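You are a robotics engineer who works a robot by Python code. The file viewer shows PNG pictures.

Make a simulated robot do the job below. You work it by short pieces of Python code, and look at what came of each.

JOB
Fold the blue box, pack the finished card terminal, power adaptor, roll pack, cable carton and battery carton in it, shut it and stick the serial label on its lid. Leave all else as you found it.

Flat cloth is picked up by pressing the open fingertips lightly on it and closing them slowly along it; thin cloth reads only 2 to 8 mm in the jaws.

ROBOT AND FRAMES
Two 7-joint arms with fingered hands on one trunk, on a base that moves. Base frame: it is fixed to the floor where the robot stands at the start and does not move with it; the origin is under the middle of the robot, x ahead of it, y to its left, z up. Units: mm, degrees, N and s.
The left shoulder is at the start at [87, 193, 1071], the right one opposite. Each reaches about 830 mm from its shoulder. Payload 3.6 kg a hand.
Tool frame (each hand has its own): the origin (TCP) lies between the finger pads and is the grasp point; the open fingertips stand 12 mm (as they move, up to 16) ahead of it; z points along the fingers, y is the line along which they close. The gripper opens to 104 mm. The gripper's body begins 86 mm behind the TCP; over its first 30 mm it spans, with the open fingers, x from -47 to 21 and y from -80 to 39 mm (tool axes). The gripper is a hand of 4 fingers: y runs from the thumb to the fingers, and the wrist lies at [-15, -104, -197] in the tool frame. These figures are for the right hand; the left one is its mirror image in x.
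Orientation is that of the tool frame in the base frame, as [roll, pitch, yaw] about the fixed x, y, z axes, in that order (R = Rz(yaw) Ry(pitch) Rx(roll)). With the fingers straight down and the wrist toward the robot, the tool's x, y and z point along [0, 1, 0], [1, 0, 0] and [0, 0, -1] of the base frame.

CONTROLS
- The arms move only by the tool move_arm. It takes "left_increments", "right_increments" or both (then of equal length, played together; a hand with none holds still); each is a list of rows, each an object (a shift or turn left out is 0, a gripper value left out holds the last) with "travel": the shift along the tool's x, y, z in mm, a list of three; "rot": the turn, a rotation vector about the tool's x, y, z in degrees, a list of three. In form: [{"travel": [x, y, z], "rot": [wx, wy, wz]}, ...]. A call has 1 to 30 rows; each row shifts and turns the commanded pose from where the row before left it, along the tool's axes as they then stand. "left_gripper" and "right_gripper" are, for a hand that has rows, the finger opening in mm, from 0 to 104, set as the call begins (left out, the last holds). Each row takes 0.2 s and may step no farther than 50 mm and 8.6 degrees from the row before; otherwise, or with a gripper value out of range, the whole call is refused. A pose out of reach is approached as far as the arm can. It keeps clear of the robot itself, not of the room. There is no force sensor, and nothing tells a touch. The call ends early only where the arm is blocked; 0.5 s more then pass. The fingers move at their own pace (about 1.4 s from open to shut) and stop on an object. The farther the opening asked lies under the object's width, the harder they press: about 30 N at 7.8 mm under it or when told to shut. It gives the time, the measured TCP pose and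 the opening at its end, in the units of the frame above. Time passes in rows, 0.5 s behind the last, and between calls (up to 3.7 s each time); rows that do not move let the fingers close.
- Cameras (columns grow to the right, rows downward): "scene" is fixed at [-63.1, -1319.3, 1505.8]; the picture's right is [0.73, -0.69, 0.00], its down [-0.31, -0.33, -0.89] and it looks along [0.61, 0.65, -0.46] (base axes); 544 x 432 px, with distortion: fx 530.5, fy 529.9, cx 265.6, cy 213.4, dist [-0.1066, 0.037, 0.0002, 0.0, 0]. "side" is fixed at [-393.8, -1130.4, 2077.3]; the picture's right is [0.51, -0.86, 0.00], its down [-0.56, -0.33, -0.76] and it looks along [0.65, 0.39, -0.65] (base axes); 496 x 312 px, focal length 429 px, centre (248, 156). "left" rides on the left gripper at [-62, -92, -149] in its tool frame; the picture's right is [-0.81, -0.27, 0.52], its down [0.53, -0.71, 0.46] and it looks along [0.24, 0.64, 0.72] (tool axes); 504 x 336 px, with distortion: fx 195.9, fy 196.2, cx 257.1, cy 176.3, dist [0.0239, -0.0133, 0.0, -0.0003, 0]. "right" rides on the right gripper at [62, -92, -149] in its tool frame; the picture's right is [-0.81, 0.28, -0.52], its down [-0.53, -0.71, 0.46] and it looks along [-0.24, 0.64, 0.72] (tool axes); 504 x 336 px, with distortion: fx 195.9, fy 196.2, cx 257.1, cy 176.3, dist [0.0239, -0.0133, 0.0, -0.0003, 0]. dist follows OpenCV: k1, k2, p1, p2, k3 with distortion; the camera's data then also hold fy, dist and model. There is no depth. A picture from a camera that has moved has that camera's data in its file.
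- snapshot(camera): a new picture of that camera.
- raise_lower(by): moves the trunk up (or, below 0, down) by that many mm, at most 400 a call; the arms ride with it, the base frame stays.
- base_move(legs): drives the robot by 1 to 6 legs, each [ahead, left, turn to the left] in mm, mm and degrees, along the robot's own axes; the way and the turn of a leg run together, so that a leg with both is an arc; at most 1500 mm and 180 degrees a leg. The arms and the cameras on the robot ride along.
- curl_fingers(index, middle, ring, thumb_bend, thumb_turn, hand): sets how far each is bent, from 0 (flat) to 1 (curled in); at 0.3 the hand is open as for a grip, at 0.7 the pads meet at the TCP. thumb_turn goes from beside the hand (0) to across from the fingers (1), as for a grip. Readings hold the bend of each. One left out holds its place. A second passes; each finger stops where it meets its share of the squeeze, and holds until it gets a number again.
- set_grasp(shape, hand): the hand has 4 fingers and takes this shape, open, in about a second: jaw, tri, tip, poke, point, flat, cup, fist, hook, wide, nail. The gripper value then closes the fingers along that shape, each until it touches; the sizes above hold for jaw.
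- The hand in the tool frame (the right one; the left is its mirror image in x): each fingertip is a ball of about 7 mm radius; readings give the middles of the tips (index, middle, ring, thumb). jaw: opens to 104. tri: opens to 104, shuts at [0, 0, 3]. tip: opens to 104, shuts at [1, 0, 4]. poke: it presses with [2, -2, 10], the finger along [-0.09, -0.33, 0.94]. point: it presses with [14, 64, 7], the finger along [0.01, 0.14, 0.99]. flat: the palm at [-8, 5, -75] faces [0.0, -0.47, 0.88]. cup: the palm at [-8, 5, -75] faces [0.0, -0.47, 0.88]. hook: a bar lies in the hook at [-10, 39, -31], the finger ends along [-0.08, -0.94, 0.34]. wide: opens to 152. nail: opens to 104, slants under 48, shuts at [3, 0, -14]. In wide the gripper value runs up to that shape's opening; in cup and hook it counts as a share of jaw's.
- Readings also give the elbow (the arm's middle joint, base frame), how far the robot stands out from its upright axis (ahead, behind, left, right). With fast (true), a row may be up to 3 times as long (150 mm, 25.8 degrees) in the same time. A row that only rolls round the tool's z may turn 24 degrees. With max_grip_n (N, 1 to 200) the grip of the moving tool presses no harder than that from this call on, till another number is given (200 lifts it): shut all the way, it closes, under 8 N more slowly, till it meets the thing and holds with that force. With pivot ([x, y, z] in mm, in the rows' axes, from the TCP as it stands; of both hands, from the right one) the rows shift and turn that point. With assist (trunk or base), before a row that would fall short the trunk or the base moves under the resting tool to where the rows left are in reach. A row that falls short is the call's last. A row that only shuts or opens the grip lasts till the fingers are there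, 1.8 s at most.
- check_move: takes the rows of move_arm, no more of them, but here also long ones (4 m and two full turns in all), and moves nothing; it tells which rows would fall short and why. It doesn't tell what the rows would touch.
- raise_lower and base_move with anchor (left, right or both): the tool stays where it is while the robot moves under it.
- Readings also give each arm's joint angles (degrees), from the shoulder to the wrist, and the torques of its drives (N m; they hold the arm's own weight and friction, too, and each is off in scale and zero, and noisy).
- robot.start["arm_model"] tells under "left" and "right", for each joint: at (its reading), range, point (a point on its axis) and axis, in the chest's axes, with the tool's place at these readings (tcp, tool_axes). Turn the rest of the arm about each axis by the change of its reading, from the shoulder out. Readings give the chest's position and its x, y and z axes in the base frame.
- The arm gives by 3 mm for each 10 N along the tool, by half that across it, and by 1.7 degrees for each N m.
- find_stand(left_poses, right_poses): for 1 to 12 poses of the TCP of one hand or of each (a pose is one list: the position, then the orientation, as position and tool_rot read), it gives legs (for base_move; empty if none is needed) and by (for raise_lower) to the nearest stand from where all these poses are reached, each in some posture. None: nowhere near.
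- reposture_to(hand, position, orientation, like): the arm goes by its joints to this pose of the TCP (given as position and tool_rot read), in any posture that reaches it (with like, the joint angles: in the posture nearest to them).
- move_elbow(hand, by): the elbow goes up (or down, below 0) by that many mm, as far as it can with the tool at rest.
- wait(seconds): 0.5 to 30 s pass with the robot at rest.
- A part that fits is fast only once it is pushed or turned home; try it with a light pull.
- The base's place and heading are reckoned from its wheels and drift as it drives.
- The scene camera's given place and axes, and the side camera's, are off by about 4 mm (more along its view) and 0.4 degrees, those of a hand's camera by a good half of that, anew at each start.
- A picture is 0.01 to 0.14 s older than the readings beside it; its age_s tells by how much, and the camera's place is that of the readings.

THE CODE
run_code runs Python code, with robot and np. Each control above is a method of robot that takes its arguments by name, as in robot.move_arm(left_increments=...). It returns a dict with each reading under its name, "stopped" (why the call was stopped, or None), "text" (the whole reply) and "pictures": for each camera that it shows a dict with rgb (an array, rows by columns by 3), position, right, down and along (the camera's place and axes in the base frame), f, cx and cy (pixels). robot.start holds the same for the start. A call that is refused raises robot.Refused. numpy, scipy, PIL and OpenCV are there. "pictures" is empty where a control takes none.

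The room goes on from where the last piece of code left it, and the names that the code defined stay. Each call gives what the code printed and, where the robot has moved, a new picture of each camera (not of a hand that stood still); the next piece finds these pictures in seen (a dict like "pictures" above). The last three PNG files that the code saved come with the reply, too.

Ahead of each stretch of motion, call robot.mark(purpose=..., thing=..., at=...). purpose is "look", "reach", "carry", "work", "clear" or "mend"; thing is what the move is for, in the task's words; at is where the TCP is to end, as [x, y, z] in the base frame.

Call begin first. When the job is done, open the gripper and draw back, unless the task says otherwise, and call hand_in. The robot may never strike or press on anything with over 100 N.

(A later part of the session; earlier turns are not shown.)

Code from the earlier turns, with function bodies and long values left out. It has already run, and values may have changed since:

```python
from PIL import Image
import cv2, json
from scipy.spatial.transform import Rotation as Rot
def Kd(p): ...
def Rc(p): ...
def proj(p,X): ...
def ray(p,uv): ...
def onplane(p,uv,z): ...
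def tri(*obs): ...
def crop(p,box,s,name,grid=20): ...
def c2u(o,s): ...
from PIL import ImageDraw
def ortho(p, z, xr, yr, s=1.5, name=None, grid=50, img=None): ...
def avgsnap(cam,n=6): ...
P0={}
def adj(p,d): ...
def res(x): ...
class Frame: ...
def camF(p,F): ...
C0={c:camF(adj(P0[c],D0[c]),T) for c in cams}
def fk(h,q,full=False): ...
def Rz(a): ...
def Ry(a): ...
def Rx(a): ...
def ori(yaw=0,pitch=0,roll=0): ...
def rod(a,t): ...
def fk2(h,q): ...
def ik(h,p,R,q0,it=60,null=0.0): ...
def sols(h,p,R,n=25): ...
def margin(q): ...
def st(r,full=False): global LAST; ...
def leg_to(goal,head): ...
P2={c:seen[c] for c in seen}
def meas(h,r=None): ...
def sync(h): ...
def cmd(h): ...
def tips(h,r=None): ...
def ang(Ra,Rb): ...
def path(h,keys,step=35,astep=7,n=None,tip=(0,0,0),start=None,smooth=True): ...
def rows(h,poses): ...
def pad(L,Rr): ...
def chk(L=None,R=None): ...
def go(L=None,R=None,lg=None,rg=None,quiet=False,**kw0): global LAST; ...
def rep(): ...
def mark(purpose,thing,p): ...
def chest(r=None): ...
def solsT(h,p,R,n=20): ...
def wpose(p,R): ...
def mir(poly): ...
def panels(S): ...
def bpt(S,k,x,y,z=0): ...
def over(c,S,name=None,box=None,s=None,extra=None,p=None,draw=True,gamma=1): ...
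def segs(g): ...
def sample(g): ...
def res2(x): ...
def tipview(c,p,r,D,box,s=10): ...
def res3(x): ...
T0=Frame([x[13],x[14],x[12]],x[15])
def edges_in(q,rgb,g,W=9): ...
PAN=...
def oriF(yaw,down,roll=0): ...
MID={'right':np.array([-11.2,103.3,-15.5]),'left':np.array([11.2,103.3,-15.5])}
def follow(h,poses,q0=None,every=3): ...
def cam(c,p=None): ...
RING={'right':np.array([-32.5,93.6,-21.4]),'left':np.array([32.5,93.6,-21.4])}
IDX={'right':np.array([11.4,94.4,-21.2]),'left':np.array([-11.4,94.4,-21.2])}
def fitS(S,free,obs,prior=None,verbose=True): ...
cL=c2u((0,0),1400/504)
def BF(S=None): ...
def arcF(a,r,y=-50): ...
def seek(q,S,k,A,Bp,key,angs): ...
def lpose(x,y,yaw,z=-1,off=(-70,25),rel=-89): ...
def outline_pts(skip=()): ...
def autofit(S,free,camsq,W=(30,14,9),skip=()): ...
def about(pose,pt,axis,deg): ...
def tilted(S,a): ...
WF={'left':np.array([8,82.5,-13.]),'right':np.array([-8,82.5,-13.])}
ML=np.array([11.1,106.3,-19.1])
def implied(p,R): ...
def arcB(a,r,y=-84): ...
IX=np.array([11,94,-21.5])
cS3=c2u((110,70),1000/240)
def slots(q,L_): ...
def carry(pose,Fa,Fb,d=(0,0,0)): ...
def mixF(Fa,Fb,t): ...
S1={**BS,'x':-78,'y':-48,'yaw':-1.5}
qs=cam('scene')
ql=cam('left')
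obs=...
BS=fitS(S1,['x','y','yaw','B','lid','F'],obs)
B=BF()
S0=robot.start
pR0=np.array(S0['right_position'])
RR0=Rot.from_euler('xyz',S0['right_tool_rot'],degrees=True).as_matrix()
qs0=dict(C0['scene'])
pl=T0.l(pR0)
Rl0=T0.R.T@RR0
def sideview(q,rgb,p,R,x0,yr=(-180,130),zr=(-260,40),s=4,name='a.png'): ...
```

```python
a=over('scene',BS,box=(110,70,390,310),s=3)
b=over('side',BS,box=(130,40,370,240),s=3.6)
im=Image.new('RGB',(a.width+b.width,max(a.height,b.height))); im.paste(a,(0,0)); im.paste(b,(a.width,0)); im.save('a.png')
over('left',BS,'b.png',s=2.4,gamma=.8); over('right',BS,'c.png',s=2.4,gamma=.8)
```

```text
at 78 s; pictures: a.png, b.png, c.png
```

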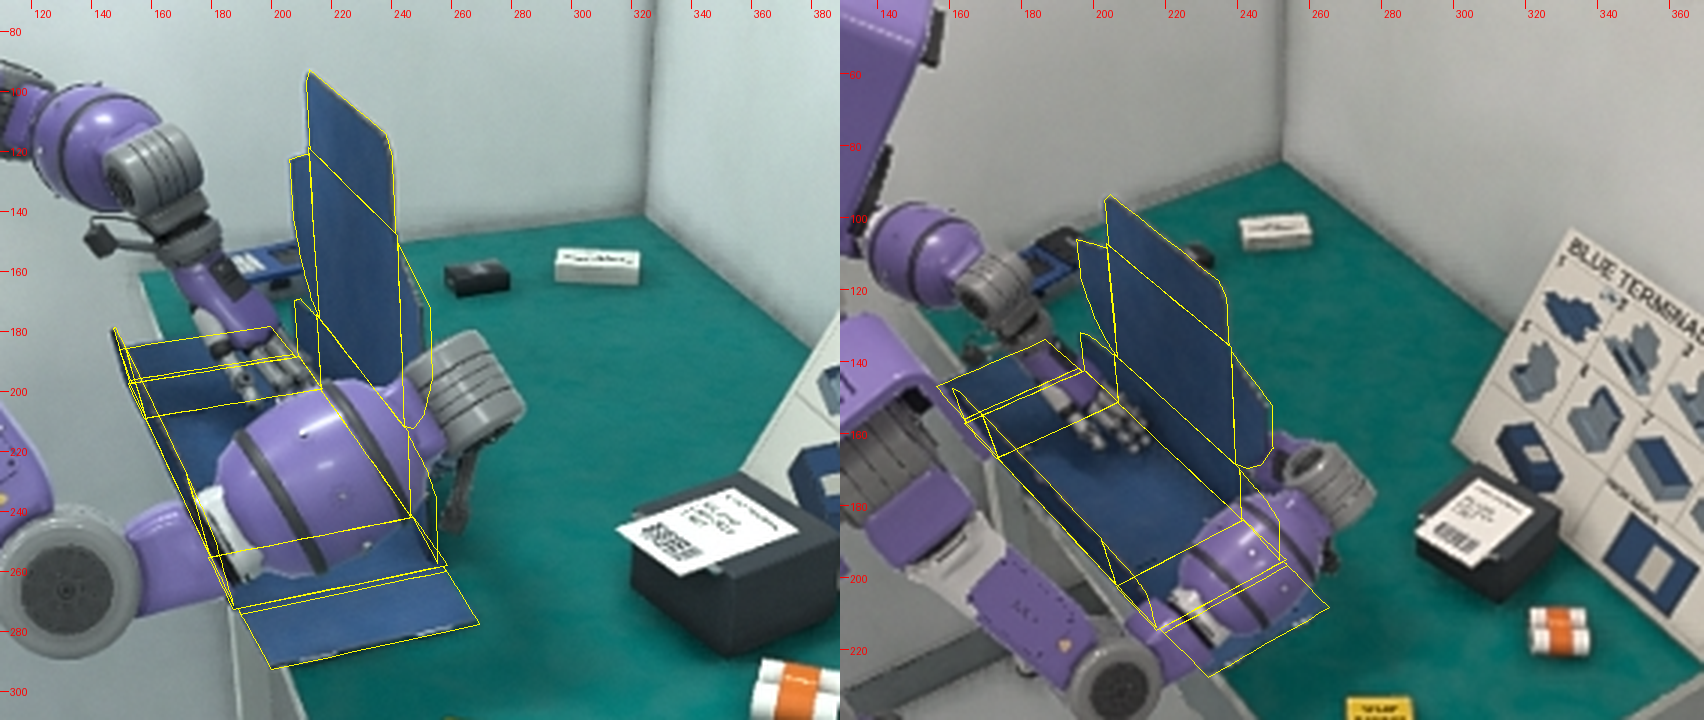

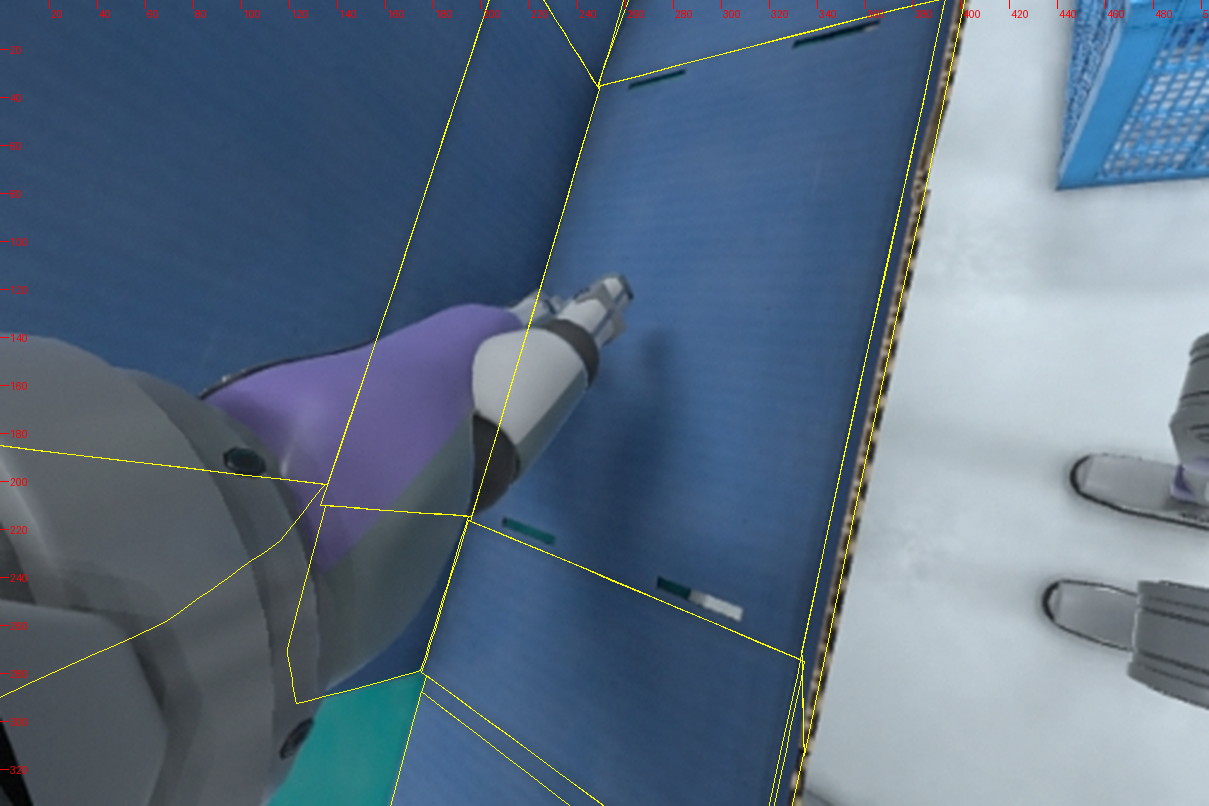

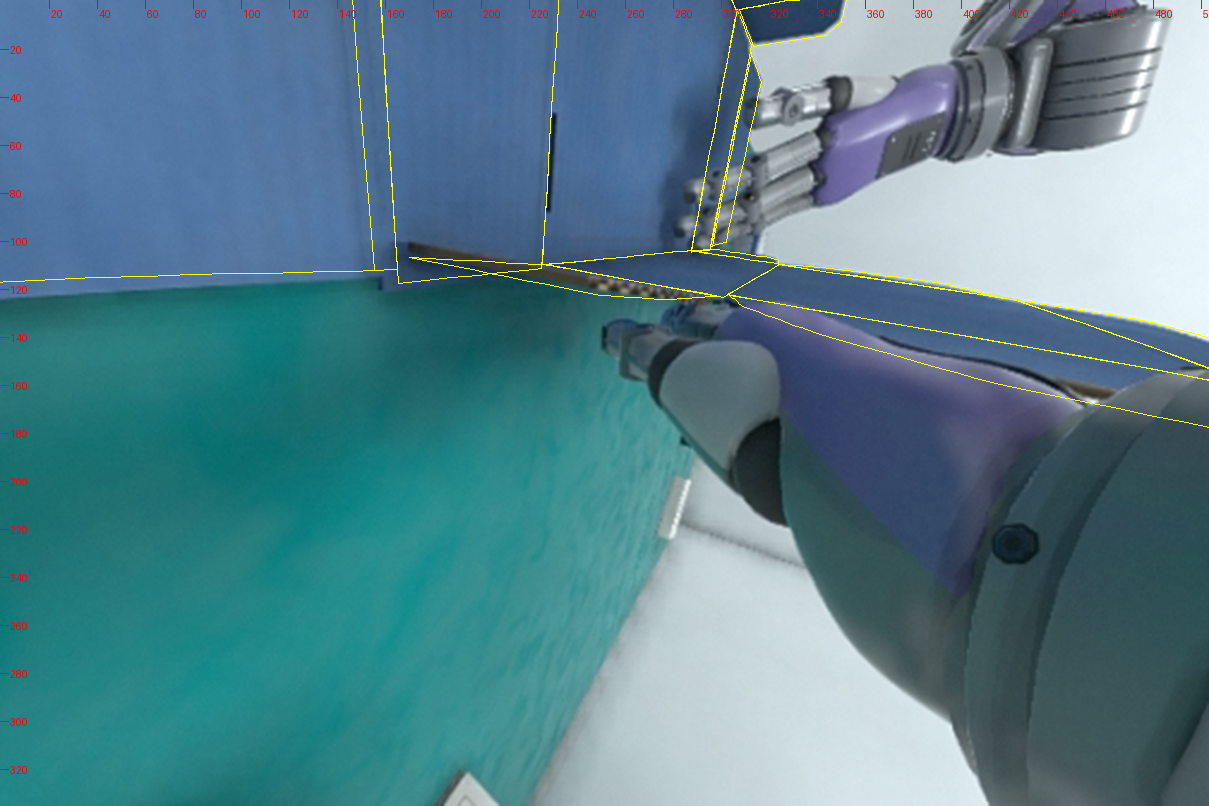

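```python
def polyd(P,V):
    V=np.array(V,float); d=np.full(len(P),1e9); ins=np.zeros(len(P),bool)
    for i in range(len(V)):
        a,b=V[i-1],V[i]; t=np.clip((P-a)@(b-a)/((b-a)@(b-a)),0,1); d=np.minimum(d,np.linalg.norm(P-a-t[:,None]*(b-a),axis=1))
        ins^=((a[1]>P[:,1])!=(b[1]>P[:,1]))&(P[:,0]<(b[0]-a[0])*(P[:,1]-a[1])/(b[1]-a[1]+1e-12)+a[0])
    return np.where(ins,0,d)
def hand(h,shape,op=None):
    "spheres: name, centre (tool), radius"
    C=[]
    def cap(n,*pr):
        for (a,ra),(b,rb) in zip(pr[:-1],pr[1:]):
            k=max(2,int(np.linalg.norm(np.subtract(a,b))/7)+1)
            for t in np.linspace(0,1,k): C.append((n,np.array(a)*(1-t)+np.array(b)*t,ra*(1-t)+rb*t))
    KN=[(9,33,-73),(-11,36,-73),(-31,33,-75)]
    if shape=='flat':
        for n,k,t in zip(('idx','mid','ring'),KN,[(11,94,-21),(-11,106,-19),(-33,96,-24)]): cap(n,(k,11),(t,8))
        cap('thumb',((22,-25,-100),18),((40,12,-75),14),((40,57,-48),8))
    else:
        y=7.5+op/2; z=np.interp(y,[7,30,59,82],[3.5,7,3,-13]); py=np.interp(y,[7,59,82],[34,58,63]); pz=np.interp(y,[7,59,82],[-27,-35,-44])
        for n,k,x in zip(('idx','mid','ring'),KN,(6,-11,-28)): cap(n,(k,11),(((k[0]+x)/2,py,pz),10),((x,y,z),8))
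        cap('thumb',((0,-37,-92),15),((0,-np.interp(y,[7,59,82],[35,48,55]),-58),12),((0,-y,z-1),8))
    for x in (3,-25): cap('palm',((x,26,-78),14),((x*.7-3,-15,-103),18),((x*.4-8,-45,-122),24))
    cap('wrist',((-14,-64,-140),38),((-15,-104,-197),45)); cap('cam',((30,-80,-150),12),((66,-98,-156),24))
    P=np.array([c[1] for c in C],float)
    if h=='left': P[:,0]*=-1
    return np.array([c[0] for c in C]),P,np.array([c[2] for c in C])
def clear(H,pose,S,thr=12,skip=()):
    N,P,r=H; p,R=pose; W=P@R.T+p; X=panels(S); out=[]
    for k in PAN:
        if k in skip: continue
        Rk,t=X[k]; L=(W-t)@Rk; d=np.hypot(polyd(L[:,:2],PAN[k][3]),L[:,2]+1)-1-r
        for n in dict.fromkeys(N):
            m=N==n; i=np.argmin(d[m])
            if d[m][i]<thr: out.append(f"{n}-{k} {d[m][i]:.0f}@{L[m][i][0]:.0f},{L[m][i][1]:.0f}")
    dx=np.maximum(-121.7+.027*W[:,1]-W[:,0],0); dz=np.maximum(np.maximum(W[:,2]+2,-34-W[:,2]),0); d=np.hypot(dx,dz)-r; i=np.argmin(d)
    if d[i]<thr: out.append(f"{N[i]}-table {d[i]:.0f}")
    return out
def drawH(im,q,H,pose,box,s,col=(0,255,255)):
    d=ImageDraw.Draw(im); N,P,r=H; W=P@pose[1].T+pose[0]; uv=(proj(q,W)+.5-box[:2])*s
    uv2=(proj(q,W+r[:,None]*q['right'])+.5-box[:2])*s
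    for a,b in zip(uv,uv2):
        if a[0]>-9000: k=np.linalg.norm(a-b); d.ellipse([a[0]-k,a[1]-k,a[0]+k,a[1]+k],outline=col)
HF={h:hand(h,'flat') for h in('left','right')}
print(clear(HF['left'],meas('left'),BS)); print(clear(HF['right'],meas('right'),BS))
bx=(260,0,504,120); im=over('right',None,box=bx,s=5); drawH(im,cam('right'),HF['left'],meas('left'),bx,5); im.save('a.png')
bx=(130,110,290,260); im=over('scene',None,box=bx,s=6); drawH(im,cam('scene'),HF['left'],meas('left'),bx,6);drawH(im,cam('scene'),HF['right'],meas('right'),bx,6,(255,255,0)); im.save('b.png')
print([ (j['range']) for j in robot.start['arm_model']['right']['joints']] if 'joints' in robot.start['arm_model']['right'] else robot.start['arm_model']['right'])
print(ML,IX,MID,IDX,RING,WF)
```

```text
['idx-base 9@42,26', 'mid-base 6@66,33', 'ring-B 3@109,54', 'mid-table 8']
['idx-B 3@160,-133', 'idx-lid 9@160,-133', 'mid-lid 10@181,-129', 'idx-eBR 2@167,-145', 'thumb-eBR -11@157,-194', 'idx-dR 2@171,-152', 'mid-dR 2@197,-161', 'ring-dR 12@215,-158', 'palm-dR -0@190,-176']
{'at': [23.06, 71.48, 57.77, 122.03, 83.73, -103.23, 16.43], 'range': [[-66.0, 170.0], [-23.0, 147.0], [-147.0, 147.0], [2.0, 144.0], [-164.0, 164.0], [-115.0, 115.0], [-172.0, 172.0]], 'point': [[20.0, -124.6, 0.0], [20.0, -192.6, 0.0], [31.6, -281.4, -27.4], [64.0, -496.3, -63.6], [77.5, -498.5, 32.1], [93.9, -444.6, 219.7], [146.0, -444.6, 202.0]], 'axis': [[0.0, -1.0, 0.0], [-0.9201, 0.0, -0.3917], [0.1244, -0.9482, -0.2922], [-0.9764, -0.1694, 0.1341], [0.0838, 0.2752, 0.9577], [0.0914, -0.9592, 0.2676], [0.9468, 0.0004, -0.3218]], 'slides': [False, False, False, False, False, False, False], 'tcp': [291.2, -429.5, 115.4], 'tool_axes': [[-0.0004, 1.0, 0.0002], [0.8268, 0.0002, 0.5625], [0.5625, 0.0004, -0.8268]]}
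[ 11.1 106.3 -19.1] [ 11.   94.  -21.5] {'right': array([-11.2, 103.3, -15.5]), 'left': array([ 11.2, 103.3, -15.5])} {'right': array([ 11.4,  94.4, -21.2]), 'left': array([-11.4,  94.4, -21.2])} {'right': array([-32.5,  93.6, -21.4]), 'left': array([ 32.5,  93.6, -21.4])} {'left': array([  8. ,  82.5, -13. ]), 'right': array([ -8. ,  82.5, -13. ])}
at 78 s; pictures: a.png, b.png
```

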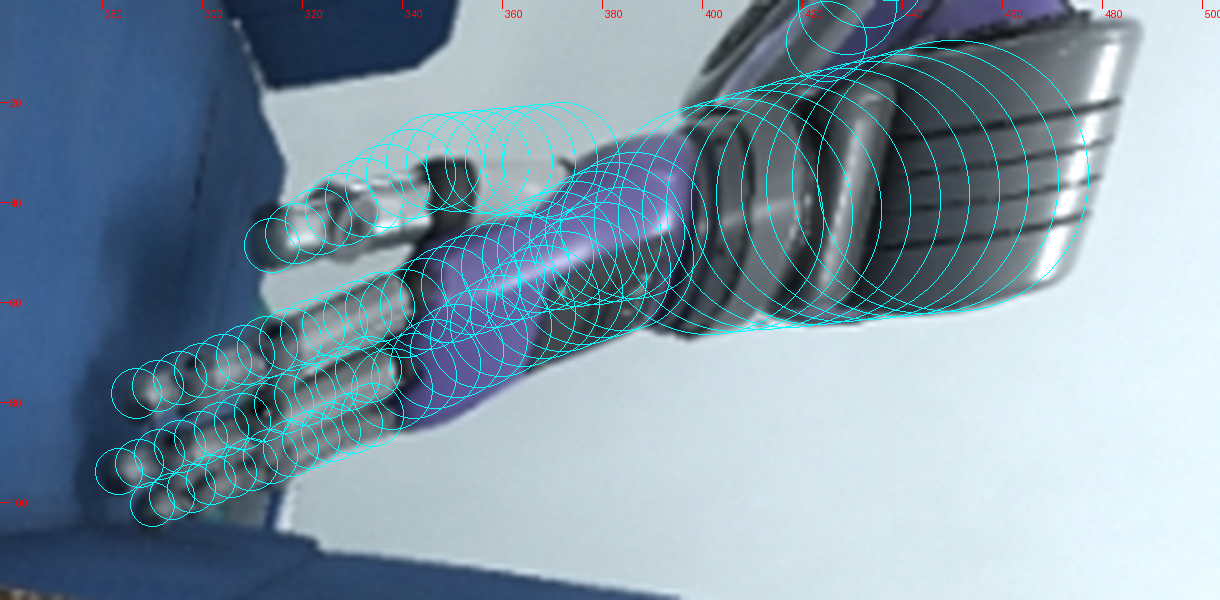

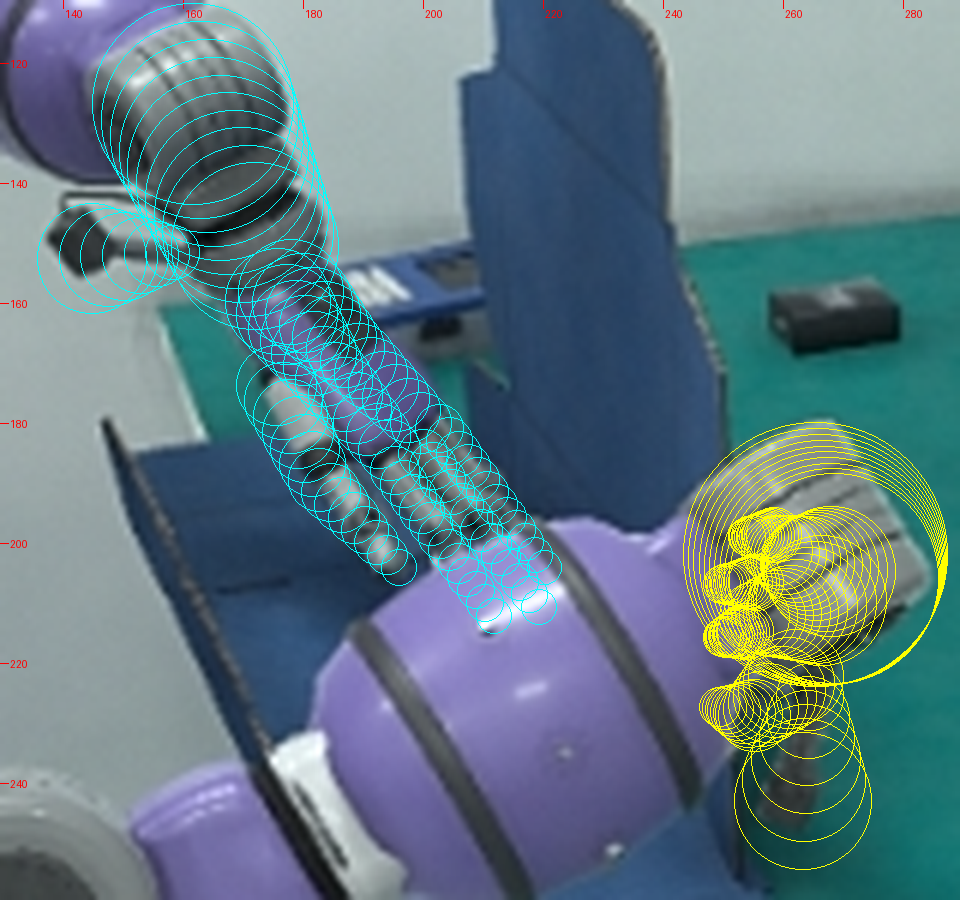

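```python
_hand=hand
def handF(h,th=(40,57,-48)):
    N,P,r=_hand('right','flat'); m=N!='thumb'; N,P,r=list(N[m]),list(P[m]),list(r[m])
    a=np.array([24,-22,-100.]); b=np.array(th,float); mid=a+(b-a)*.45+[6,-3,3]
    for (u,ru),(v,rv) in (((a,16),(mid,12)),((mid,12),(b,8))):
        for t in np.linspace(0,1,8): N.append('thumb'); P.append(u*(1-t)+v*t); r.append(ru*(1-t)+rv*t)
    P=np.array(P)
    if h=='left': P[:,0]*=-1
    return np.array(N),P,np.array(r)
HF={'left':handF('left'),'right':handF('right',(33,50,-34))}
MT={'right':np.array([-11.1,106.3,-19.1]),'left':np.array([11.1,106.3,-19.1])}
def touch(H,tip,S,k,xy,R,gap=0,side=-1,names=('idx','mid','ring')):
    "pose with tool point tip over panel point xy, fingers just touching the panel's outer (-1) or inner (+1) face"
    Rk,t=panels(S)[k]; N,P,r=H; m=np.isin(N,names); L=((P[m]-tip)@R.T)@Rk; L[:,:2]+=xy
    d2=polyd(L[:,:2],PAN[k][3]); ok=d2<r[m]-.5; s=np.max(-side*L[ok,2]+np.sqrt(r[m][ok]**2-d2[ok]**2))
    z=-1+side*(1+s+gap); return (Rk@np.array([*xy,z])+t-R@tip,R)
def BFs(S): return Frame([S['x'],S['y'],0],S['yaw'])
S1=dict(BS,x=-75.5,y=-47.8,yaw=-1.6,B=86,eBR=0,F=81)
def earkeys(h,S,k,spec,hz=42):
    out=[]; sx=1 if 'B' in k else -1; sy=1 if 'L' in k else -1
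    for th,r,yw,dn,gap in spec:
        Q=dict(S); Q[k]=th; R=oriF(-sy*yw+S['yaw'],dn,0)
        po=touch(HF[h],MT[h],Q,k,(sx*(86.5+hz),sy*(130.5+r)),R,gap); out.append(po)
        print(th,np.round(BFs(S).l(po[0]+R@MT[h])),clear(HF[h],po,Q,9))
    return out
KB=earkeys('right',S1,'eBR',[(0,46,90,22,8),(0,46,90,22,0),(25,44,88,22,0),(50,43,86,22,0),(75,45,84,22,0),(100,50,82,22,0),(120,55,80,22,0),(135,58,80,22,0)])
S2=dict(S1,eBR=88)
KF=earkeys('right',S2,'eFR',[(0,38,52,22,8),(0,38,52,22,0),(25,42,56,22,0),(50,46,62,22,0),(75,50,68,22,0),(100,54,74,22,0),(120,56,79,22,0),(135,57,82,22,0)])
for K in (KB,KF):
    for po in (K[0],K[-1]): print(solsT('right',*po)[:3])
for yw in (-55,-62,-70):
    R=oriF(yw,41,3); po=(BFs(S1).w([25,0,7])-R@ML,R); print(yw,clear(HF['left'],po,S1,30),solsT('left',*po)[:3])
```

```text
0 [ 131. -177.   39.] ['idx-eBR 8@144,-213']
0 [ 123. -177.   40.] ['idx-eBR -0@144,-213']
25 [  94. -181.   42.] ['idx-eBR 0@128,-195']
50 [  67. -171.   43.] ['idx-eBR 0@128,-198', 'mid-eBR 7@128,-174']
75 [  49. -152.   45.] ['idx-eBR 3@127,-201', 'mid-eBR 0@128,-176']
100 [  39. -131.   45.] ['mid-eBR 0@128,-181']
120 [  37. -111.   46.] ['mid-eBR -0@128,-185', 'ring-eBR 2@134,-162']
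135 [ 39. -99.  45.] ['mid-eBR 4@128,-188', 'ring-eBR 0@134,-165']
0 [-122. -169.   37.] ['ring-eFR 8@-131,-190']
0 [-114. -169.   38.] ['ring-eFR 0@-131,-190']
25 [ -87. -174.   42.] ['mid-eFR 3@-128,-173', 'ring-eFR -0@-130,-197']
50 [ -64. -167.   46.] ['mid-eFR -0@-128,-176', 'ring-eFR 5@-130,-200']
75 [ -48. -153.   49.] ['mid-eFR -0@-128,-180']
100 [ -39. -131.   50.] ['idx-eFR 1@-133,-160', 'mid-eFR 0@-128,-184']
120 [ -38. -115.   50.] ['idx-eFR -0@-133,-162', 'mid-eFR 5@-128,-186']
135 [ -39. -104.   50.] ['idx-eFR 0@-133,-165']
[([87, 53, -77, 66, 124, -69, -91], [-227, -488, 279]), ([63, 40, -25, 66, 89, -91, -85], [-241, -445, 194]), ([63, 39, -24, 66, 88, -91, -85], [-241, -444, 193])]
[([38, 52, -22, 110, -94, 69, 127], [-344, -493, 184]), ([38, 52, -23, 110, -93, 69, 127], [-343, -494, 186]), ([53, 64, -47, 110, -84, 54, 126], [-323, -525, 245])]
[]
[([17, 46, -1, 124, -99, 79, 125], [-419, -476, 154]), ([27, 69, -25, 124, -87, 53, 127], [-385, -542, 253]), ([60, 79, -65, 124, -79, 39, 125], [-355, -555, 309])]
-55 ['idx-base 3@0,-3', 'mid-base -1@25,0', 'ring-base 7@38,20', 'thumb-F 23@-171,46', 'mid-table 1'] [([53, 45, -51, 130, 46, -81, 8], [-284, 335, 173]), ([72, 52, -73, 130, 49, -70, 18], [-247, 358, 232]), ([31, 20, -21, 130, -148, 102, 162], [-352, 225, 81])]
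-62 ['idx-base 3@-0,-0', 'mid-base -1@25,0', 'ring-base 7@40,18', 'thumb-F 29@-166,52', 'mid-table 1'] [([42, 36, -34, 127, 46, -90, -12], [-309, 301, 131]), ([43, 37, -35, 127, 46, -89, -11], [-308, 303, 133]), ([41, 35, -33, 127, 45, -91, -13], [-313, 295, 126])]
-70 ['idx-base 3@0,3', 'mid-base -1@25,0', 'ring-base 7@42,16', 'mid-table 1'] [([51, 43, -43, 123, 55, -83, -16], [-283, 328, 166]), ([45, 36, -34, 123, -128, 90, 158], [-300, 302, 136]), ([35, 19, -17, 123, 40, -105, -36], [-330, 223, 86])]
at 78 s; pictures: none, as the robot has not moved
```

```python
def best(h,po,d=(0,0,0),n=7,q0=None,ymax=400):
    "best posture in the present wrist branch (q6<0), robot shifted by d"
    pc,Rch=chest(); pc=pc+d; out=[]
    for q in ([[40,30,-20,100,70,-80,-40],[60,50,-50,110,80,-60,-40],[10,40,0,110,80,-80,-40],[70,70,-70,120,80,-40,-40],[-20,30,10,100,40,-80,0],[50,45,-40,80,100,-80,-90],[0,60,-20,120,30,-60,20]] if q0 is None else [q0]):
        q,e=ik(h,Rch.T@(po[0]-pc),Rch.T@po[1],np.array(q,float))
        el=Rch@fk2(h,q)[2][3]+pc
        if e<1e-3 and el[1]<ymax: out.append((round(float(margin(q))),np.round(q).astype(int).tolist(),np.round(el).astype(int).tolist()))
    return max(out) if out else None
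Bq=BFs(S1)
def P_(pt,R,tip): return (Bq.w(pt)-Bq.R@R@tip,Bq.R@R)
KP={'eB0':KB[0],'eB1':KB[-1],'eF0':KF[0],'eF1':KF[-1],'lift':P_([-71,-195,-13],oriF(45,-8),MT['right']),'lift60':P_([-71,-195,-13],oriF(60,-5),MT['right']),'up':P_([-10,-145,60],oriF(80,10),MT['right']),'pinch':P_([0,-129,32],ori(90,0),np.zeros(3))}
PL=P_([25,0,7],oriF(-58,41,3),ML)
for d in [(0,0,0),(0,0,100),(-80,0,0),(-140,0,0),(-80,0,60)]:
    print(d)
    for k,po in KP.items(): print('  ',k,best('right',po,np.array(d)))
    print('   L',best('left',PL,np.array(d)))
```

```text
(0, 0, 0)
   eB0 (43, [81, 52, -67, 66, 117, -72, -89], [-232, -485, 264])
   eB1 (34, [71, 68, -69, 110, 103, -45, -56], [-307, -534, 283])
   eF0 None
   eF1 (20, [65, 79, -71, 124, 101, -38, -56], [-352, -556, 314])
   lift (39, [-18, 59, -18, 105, 12, 31, 15], [-511, -515, 233])
   lift60 (45, [6, 73, -42, 99, 10, 38, 23], [-431, -547, 265])
   up (35, [32, 75, -35, 109, 125, -45, -85], [-381, -551, 279])
   pinch (30, [77, 56, -70, 114, 89, -57, -42], [-255, -500, 260])
   L (16, [72, 52, -72, 128, 53, -68, 11], [-248, 360, 235])
(0, 0, 100)
   eB0 (44, [76, 41, -68, 46, 119, -70, -104], [-212, -439, 320])
   eB1 (48, [63, 60, -73, 96, 106, -38, -70], [-296, -510, 337])
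   eF0 (17, [2, 83, -51, 127, -51, -13, 86], [-421, -561, 413])
   eF1 (34, [58, 69, -76, 110, 102, -31, -68], [-335, -536, 363])
   lift (66, [4, 49, -40, 78, 12, 43, 13], [-474, -478, 264])
   lift60 (66, [28, 59, -70, 72, 14, 49, 16], [-396, -507, 290])
   up (51, [24, 55, -26, 93, 112, -55, -92], [-394, -502, 284])
   pinch (42, [69, 51, -75, 102, 87, -48, -52], [-258, -479, 321])
   L (29, [62, 48, -76, 115, 43, -57, 6], [-265, 344, 295])
(-80, 0, 0)
   eB0 None
   eB1 (53, [77, 56, -68, 91, 107, -54, -62], [-334, -500, 261])
   eF0 (6, [55, 94, -81, 138, 31, -13, 23], [-488, -567, 372])
   eF1 (36, [72, 68, -69, 108, 106, -48, -59], [-383, -533, 283])
   lift (45, [8, 64, -38, 99, 23, 28, 14], [-520, -526, 222])
   lift60 (53, [41, 71, -71, 91, 13, 38, 29], [-452, -541, 254])
   up (51, [42, 56, -28, 93, 110, -63, -77], [-417, -506, 205])
   pinch (49, [82, 46, -70, 95, 96, -62, -52], [-292, -463, 255])
   L (33, [78, 46, -71, 111, 61, -66, 0], [-294, 335, 239])
(-140, 0, 0)
   eB0 None
   eB1 (55, [82, 46, -67, 74, 109, -60, -68], [-351, -462, 254])
   eF0 (14, [57, 87, -72, 130, 60, -19, -2], [-523, -564, 340])
   eF1 (50, [77, 59, -68, 94, 108, -54, -63], [-403, -507, 266])
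   lift (51, [31, 64, -59, 93, 31, 28, 14], [-523, -525, 219])
   lift60 (54, [65, 66, -93, 82, 19, 40, 31], [-458, -527, 253])
   up (49, [59, 51, -41, 78, 113, -66, -80], [-420, -486, 211])
   pinch (49, [87, 38, -69, 77, 99, -66, -61], [-317, -424, 256])
   L (47, [82, 40, -70, 97, 66, -66, -9], [-328, 308, 241])
(-80, 0, 60)
   eB0 None
   eB1 (56, [73, 52, -70, 83, 108, -50, -70], [-330, -484, 297])
   eF0 (16, [36, 85, -68, 128, 13, -11, 34], [-475, -563, 385])
   eF1 (43, [67, 63, -71, 101, 106, -43, -67], [-377, -521, 317])
   lift (60, [18, 57, -51, 84, 23, 35, 13], [-500, -503, 244])
   lift60 (64, [47, 62, -83, 76, 19, 45, 23], [-427, -515, 275])
   up (53, [42, 52, -32, 84, 111, -61, -86], [-411, -490, 245])
   pinch (56, [78, 43, -72, 88, 95, -57, -58], [-294, -450, 291])
   L (39, [73, 44, -74, 105, 56, -60, -3], [-302, 325, 276])
at 78 s; pictures: none, as the robot has not moved
```

```python
mark('work','blue box',meas('right')[0]+[-13,0,0])
r=robot.raise_lower(by=95,anchor='both'); LAST=r; rep()
sync('left'); sync('right')
p,R=cmd('right')
P=path('right',[(p+[-14,0,0],R)],step=6)
go(R=P)
print(chest()[0])
over('left',S1,'a.png',s=2.4,gamma=.8); over('right',S1,'b.png',s=2.4,gamma=.8)
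```

```text
t 80.3 stopped: None
  left T [-91.7  54.5  20.7] err [-0.5  0.7 -0.6] 0.6 q [58, 45, -82, 106, 42, -58, 24] elb [-278.  331.  317.] open 96.0
     tips [[-27.6, -21.2, 19.0], [-5.6, -12.2, 14.8], [3.7, 7.9, 22.8], [-74.0, -22.6, 48.8]]
  right T [  98.5 -219.8   64.4] err [-1.6 -1.1 -0.3] 0.5 q [40, 17, -8, 60, 75, -71, -152] elb [-287. -342.  233.] open 36.4
     tips [[34.2, -144.9, 56.8], [42.8, -127.3, 69.4], [53.9, -129.3, 92.7], [34.7, -196.8, 50.1]]
t 81.4 stopped: None
  left T [-92.1  55.2  20.5] err [-0.4  0.7 -0.2] 0.1 q [58, 45, -82, 106, 42, -58, 24] elb [-273.  328.  319.] open 96.0
     tips [[-28.0, -20.6, 19.0], [-6.0, -11.5, 14.8], [2.7, 9.5, 21.8], [-74.5, -21.9, 48.6]]
  right T [  86.  -220.5   64.2] err [ 1.5 -0.7 -0.2] 0.0 q [37, 18, -8, 65, 75, -71, -150] elb [-301. -350.  226.] open 36.3
     tips [[21.8, -145.6, 56.6], [30.3, -128.0, 69.2], [41.5, -130.0, 92.5], [22.2, -197.5, 49.9]]
[-478.   -61.9  479.9]
at 81 s; pictures: scene, right, side, a.png, b.png
```

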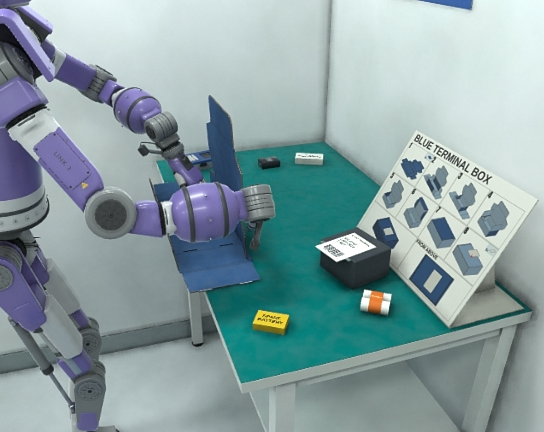

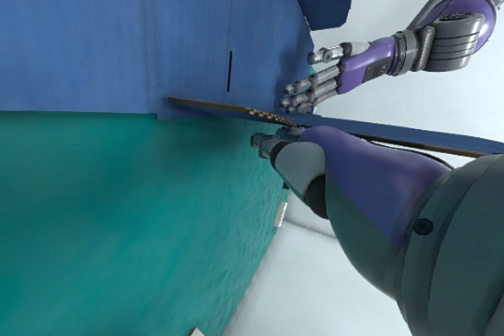

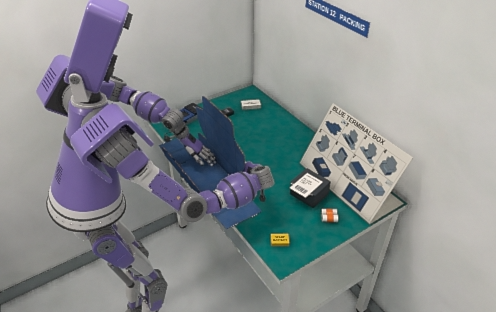

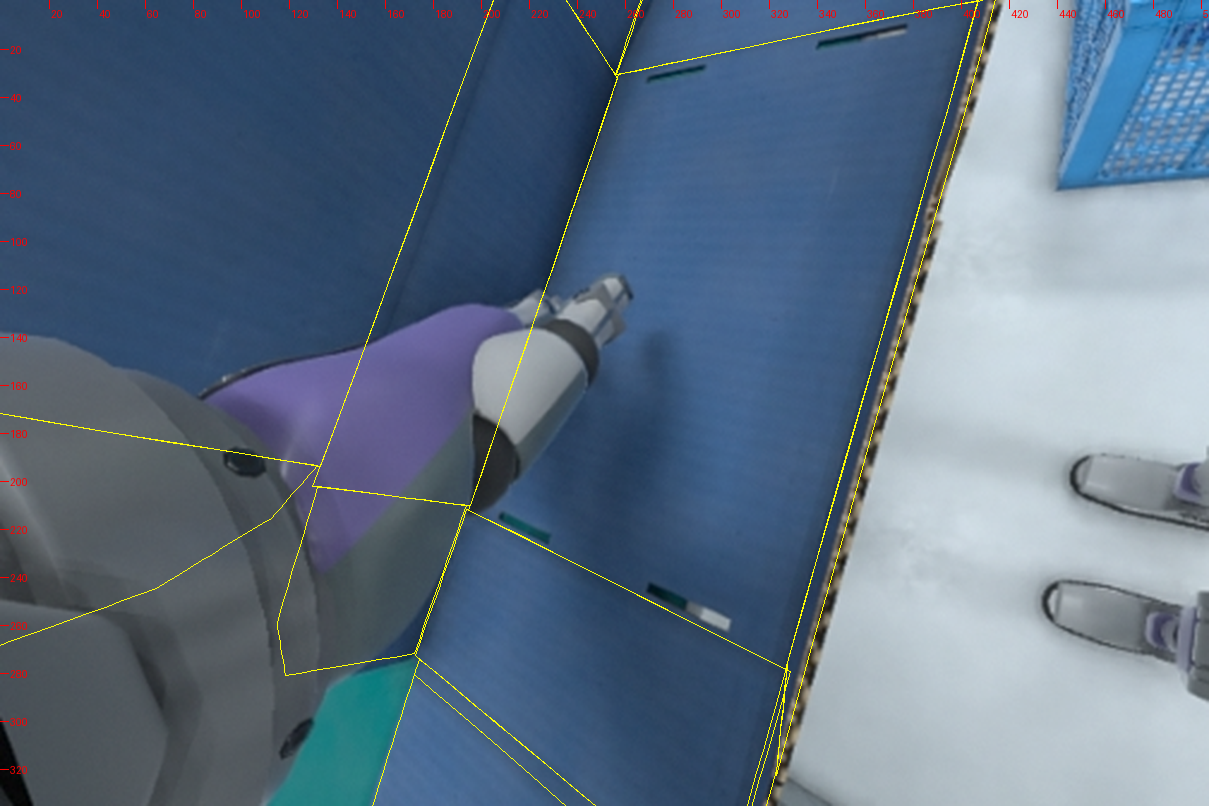

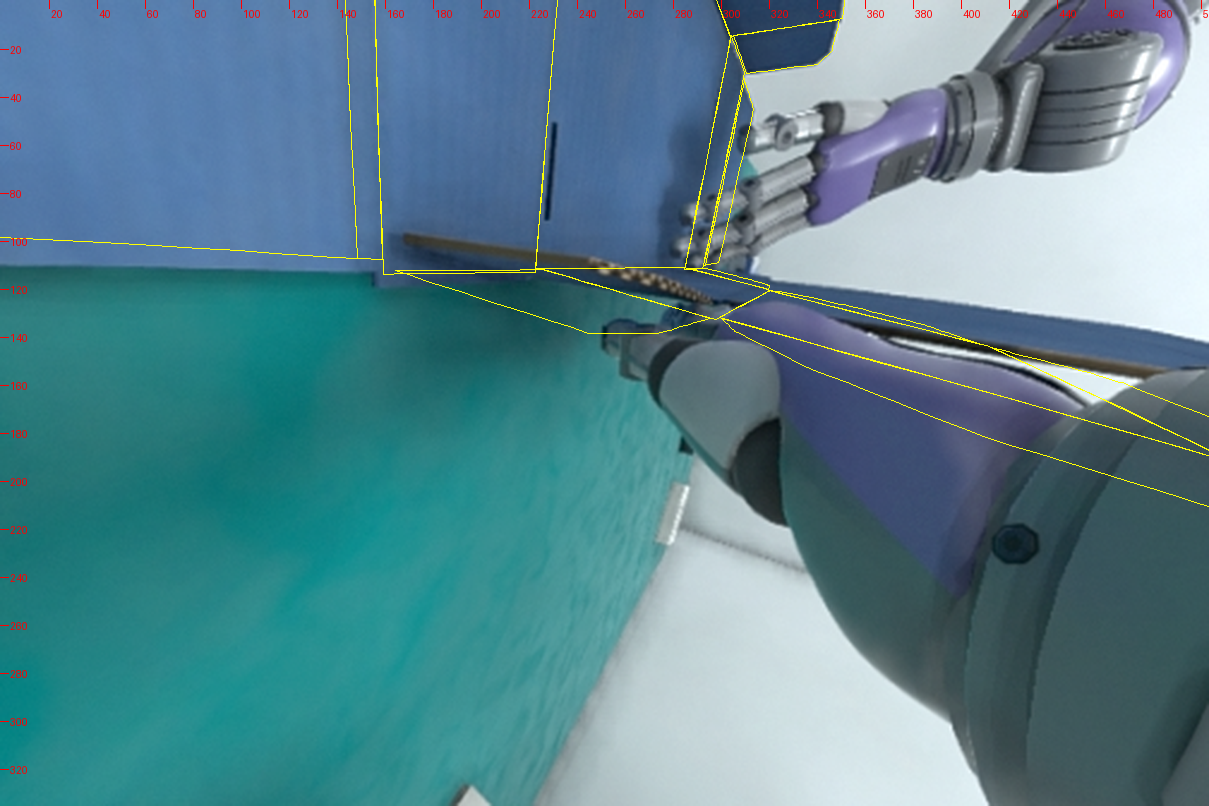

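```python
q=cam('left'); U=lambda x,y,s=2.4:(x/s-.5,y/s-.5)
obs=[(q,'base',xy,U(*uv)) for xy,uv in [((62.5,-126.8),(647,80)),((29,-126.8),(706,67)),((-29,-126.8),(818,46)),((-62.5,-126.8),(907,27)),((62.5,126.8),(500,516)),((29,126.8),(550,540)),((-29,126.8),(648,587)),((-62.5,126.8),(730,626))]]
BS=fitS(S1,['x','y','yaw'],obs); B=BFs(BS)
KB=earkeys('right',BS,'eBR',[(0,46,88,22,8),(0,46,88,22,0),(25,44,87,22,0),(50,43,86,22,0),(75,45,84,22,0),(100,50,82,22,0),(120,55,80,22,0),(135,58,80,22,0)])
pt=lambda po,tip: po[0]+po[1]@tip
p,R=cmd('right'); t0=pt((p,R),MT['right'])
PR=path('right',[(t0+[14,-12,-3],oriF(90,22,-50)),(pt(KB[0],MT['right'])+[3,4,6],oriF(87,22,-15)),(pt(KB[0],MT['right']),KB[0][1])],tip=MT['right'],step=25,astep=7.5)
for po in PR: print(np.round(B.l(pt(po,MT['right']))),clear(HF['right'],po,dict(BS,B=87),8))
RL=oriF(-58+BS['yaw'],41,3)
PL=path('left',[(B.w([42,14,17]),oriF(-50,41,4)),(B.w([25,0,12]),RL),(B.w([25,0,-9]),RL)],tip=ML,step=14,n=len(PR))
for po in PL: print(np.round(B.l(pt(po,ML))),clear(HF['left'],po,BS,15))
print(chk(L=PL,R=PR))
```

```text
{'yaw': -1.4, 'F': 81, 'x': -75.8, 'y': -46.6, 'B': 86, 'lid': 0.2, 'eBR': 0} res [1.1, -0.3, -0.7, 0.6, 1.2, -0.3, -1.1, 0.8, 0.9, 0.2, -0.1, -0.4, 1.7, 0.5, -1.0, -0.6]
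0 [ 132. -176.   39.] ['idx-eBR 8@144,-212']
0 [ 124. -176.   39.] ['idx-eBR -0@144,-212']
25 [  94. -181.   42.] ['idx-eBR 0@128,-194']
50 [  67. -171.   43.] ['idx-eBR 0@128,-198', 'mid-eBR 7@128,-174']
75 [  49. -152.   45.] ['idx-eBR 3@127,-201', 'mid-eBR 0@128,-176']
100 [  39. -131.   45.] ['mid-eBR 0@128,-181']
120 [  37. -111.   46.] ['mid-eBR 0@128,-185', 'ring-eBR 2@134,-162']
135 [ 39. -99.  45.] ['mid-eBR 4@128,-188', 'ring-eBR 0@134,-165']
[115. -83.  69.] ['idx-B 0@160,-133', 'idx-lid 6@160,-133', 'mid-lid 8@180,-128', 'idx-eBR -2@167,-145', 'thumb-eBR -6@157,-193', 'idx-dR 0@171,-151', 'mid-dR 1@197,-161', 'palm-dR -2@190,-176']
[121. -90.  67.] ['idx-B 6@156,-133', 'idx-eBR 2@167,-152', 'thumb-eBR -5@158,-199', 'idx-dR 6@167,-152', 'mid-dR 7@196,-167', 'palm-dR 4@190,-182']
[ 125. -102.   64.] ['idx-eBR 4@166,-163', 'thumb-eBR -5@154,-204']
[ 128. -120.   60.] ['idx-eBR 6@164,-179', 'thumb-eBR -4@149,-213']
[ 131. -139.   56.] ['idx-eBR 8@162,-198', 'thumb-eBR -0@140,-217']
[ 133. -156.   51.] ['thumb-eBR 3@131,-220']
[ 135. -169.   47.] []
[ 135. -173.   44.] []
[ 134. -176.   41.] []
[ 132. -176.   39.] []
[63. 31. 15.] ['idx-base 11@39,23', 'mid-base 7@63,32', 'ring-B 9@110,53', 'mid-table 9']
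[57. 26. 16.] ['idx-base 12@33,19', 'mid-base 8@57,26', 'ring-B 14@110,47', 'mid-table 10']
[51. 21. 17.] ['idx-base 12@26,15', 'mid-base 9@51,21', 'mid-table 11']
[45. 16. 17.] ['idx-base 12@20,11', 'mid-base 9@45,17', 'mid-table 11']
[38. 11. 17.] ['idx-base 12@14,7', 'mid-base 9@38,11', 'mid-table 11']
[31.  5. 15.] ['idx-base 11@6,2', 'mid-base 7@30,5', 'mid-table 9']
[25.  0. 13.] ['idx-base 9@0,-1', 'mid-base 5@25,1', 'ring-base 13@39,19', 'mid-table 7']
[25.  0.  9.] ['idx-base 5@-0,-1', 'mid-base 1@25,0', 'ring-base 9@39,19', 'mid-table 3']
[25.  0.  1.] ['idx-base -3@-0,-1', 'mid-base -7@25,0', 'ring-base 1@39,19', 'mid-table -5']
[25.  0. -9.] ['idx-base -8@-2,3', 'mid-base -7@22,4', 'ring-base -9@39,19', 'mid-table -8']
check: right hand would fall short: row 9, 10 (row 9: the arm is stretched; short by 9.0 mm and 6.0 degrees; the last pose is in reach with the trunk moved by -100.0 mm; with assist the robot looks for a place from which the rows are in reach)
None
at 81 s; pictures: scene, side
```

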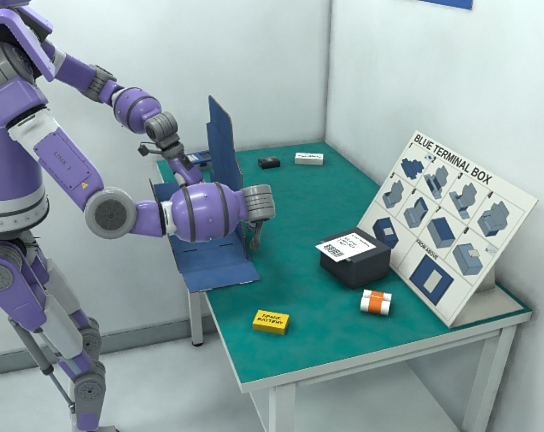

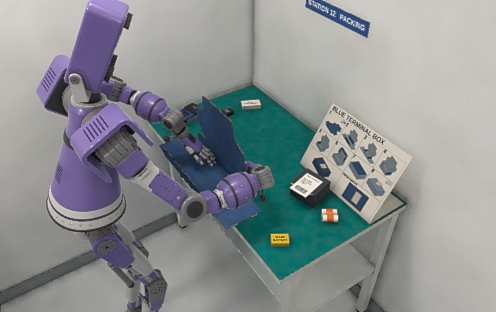

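```python
def earkeys(h,S,k,spec,hz=42,pr=True):
    out=[]; sx=1 if 'B' in k else -1; sy=1 if 'L' in k else -1
    for th,r,yw,dn,rl,gap in spec:
        Q=dict(S); Q[k]=th; R=oriF(-sy*yw+S['yaw'],dn,-sy*rl)
        po=touch(HF[h],MT[h],Q,k,(sx*(86.5+hz),sy*(130.5+r)),R,gap); out.append(po)
        if pr: print(th,np.round(BFs(S).l(po[0]+R@MT[h])),clear(HF[h],po,Q,9))
    return out
KB=earkeys('right',BS,'eBR',[(0,48,82,33,-12,6),(0,48,82,33,-12,0),(25,45,82,32,-8,0),(50,44,82,30,-4,0),(75,45,82,28,0,0),(100,50,82,26,0,0),(120,55,82,24,0,0),(135,58,82,22,0,0)],hz=40)
PR=path('right',[(t0+[14,-12,-3],oriF(90,24,-52)),(pt(KB[0],MT['right'])+[2,5,6],oriF(83,31,-24)),(pt(KB[0],MT['right']),KB[0][1])],tip=MT['right'],step=25,astep=7.5)
for po in PR: print(np.round(B.l(pt(po,MT['right']))),clear(HF['right'],po,dict(BS,B=87),8))
RL=oriF(-58+BS['yaw'],41,-1)
PL=path('left',[(B.w([42,14,17]),oriF(-50,41,2)),(B.w([25,0,11]),RL),(B.w([25,0,-8]),RL)],tip=ML,step=14,n=len(PR)-1)
print(len(PR)); chk(L=PL,R=PR)
P2_=path('right',[(pt(k,MT['right']),k[1]) for k in KB[1:]],tip=MT['right'],step=14,start=PR[-1]); print(len(P2_)); chk(R=PR+P2_)
```

```text
0 [ 135. -179.   37.] ['idx-eBR 6@150,-215']
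0 [ 129. -179.   37.] ['idx-eBR -0@150,-215']
25 [  94. -182.   40.] ['idx-eBR -0@125,-195']
50 [  67. -172.   41.] ['idx-eBR 0@126,-199', 'mid-eBR 8@126,-175']
75 [  48. -152.   43.] ['idx-eBR 2@127,-201', 'mid-eBR -0@126,-176']
100 [  38. -131.   43.] ['mid-eBR -0@126,-181']
120 [  37. -111.   44.] ['mid-eBR -0@126,-185', 'ring-eBR 2@132,-162']
135 [  38. -100.   43.] ['mid-eBR 5@126,-188', 'ring-eBR 0@132,-165']
[116. -84.  69.] ['idx-B 2@161,-134', 'idx-lid 7@157,-127', 'idx-eBR -1@168,-146', 'thumb-eBR -5@159,-194', 'idx-dR 1@172,-152', 'mid-dR 1@198,-161', 'palm-dR -2@192,-176']
[122. -93.  67.] ['idx-B 7@157,-136', 'idx-eBR 3@169,-154', 'thumb-eBR -3@157,-195', 'idx-dR 7@173,-160', 'mid-dR 7@199,-169', 'palm-dR 4@193,-184']
[ 127. -109.   63.] ['idx-eBR 5@168,-168', 'thumb-eBR -3@154,-203']
[ 131. -129.   57.] ['idx-eBR 6@165,-187', 'thumb-eBR -2@148,-215']
[ 134. -150.   52.] ['thumb-eBR 2@134,-215']
[ 136. -166.   46.] []
[ 136. -174.   42.] []
[ 136. -177.   39.] []
[ 135. -179.   37.] ['idx-eBR 7@149,-215']
9
check: every row is in reach
12
check: every row is in reach
at 81 s; pictures: scene, side
```

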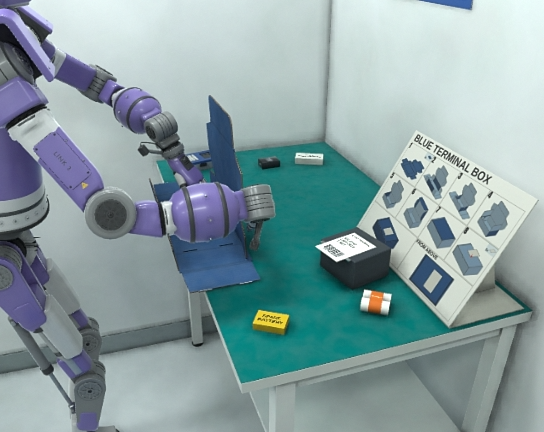

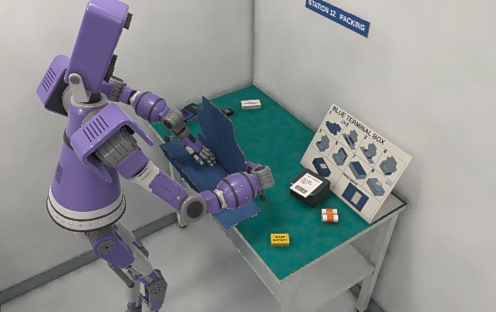

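```python
PR=path('right',[(t0+[20,-12,-3],oriF(90,24,-52)),(pt(KB[0],MT['right'])+[6,5,6],oriF(83,31,-24)),(pt(KB[0],MT['right']),KB[0][1])],tip=MT['right'],step=25,astep=7.5,n=9)
mark('reach','blue box',PR[-1][0]); go(L=PL,R=PR,quiet=True)
P2_=path('right',[(pt(k,MT['right']),k[1]) for k in KB[1:5]],tip=MT['right'],step=15)
mark('work','blue box',P2_[-1][0]); go(R=P2_)
Q=dict(BS,eBR=75)
over('left',Q,'a.png',s=2.4,gamma=.8); over('right',Q,'b.png',s=2.4,gamma=.8)
```

```text
t 85.8 stopped: None
  left T [-114.6   39.9    3.1] err [1.7 0.7 5.6] 2.3 q [57, 46, -84, 104, 52, -47, 4] elb [-281.  333.  317.] open 96.0
     tips [[-72.2, -49.7, 8.4], [-49.7, -46.5, 3.4], [-34.2, -29.4, 8.4], [-116.3, -36.1, 38.6]]
  right T [ -57.1 -303.4   24. ] err [ 2.3 -1.1  0.3] 0.4 q [28, 27, -6, 79, 64, -88, -79] elb [-354. -395.  220.] open 36.4
     tips [[-51.6, -207.4, 47.3], [-28.5, -200.5, 43.2], [-8.3, -213.9, 48.0], [-82.0, -248.6, 58.2]]
at 86 s; pictures: scene, right, left, side, a.png, b.png
```

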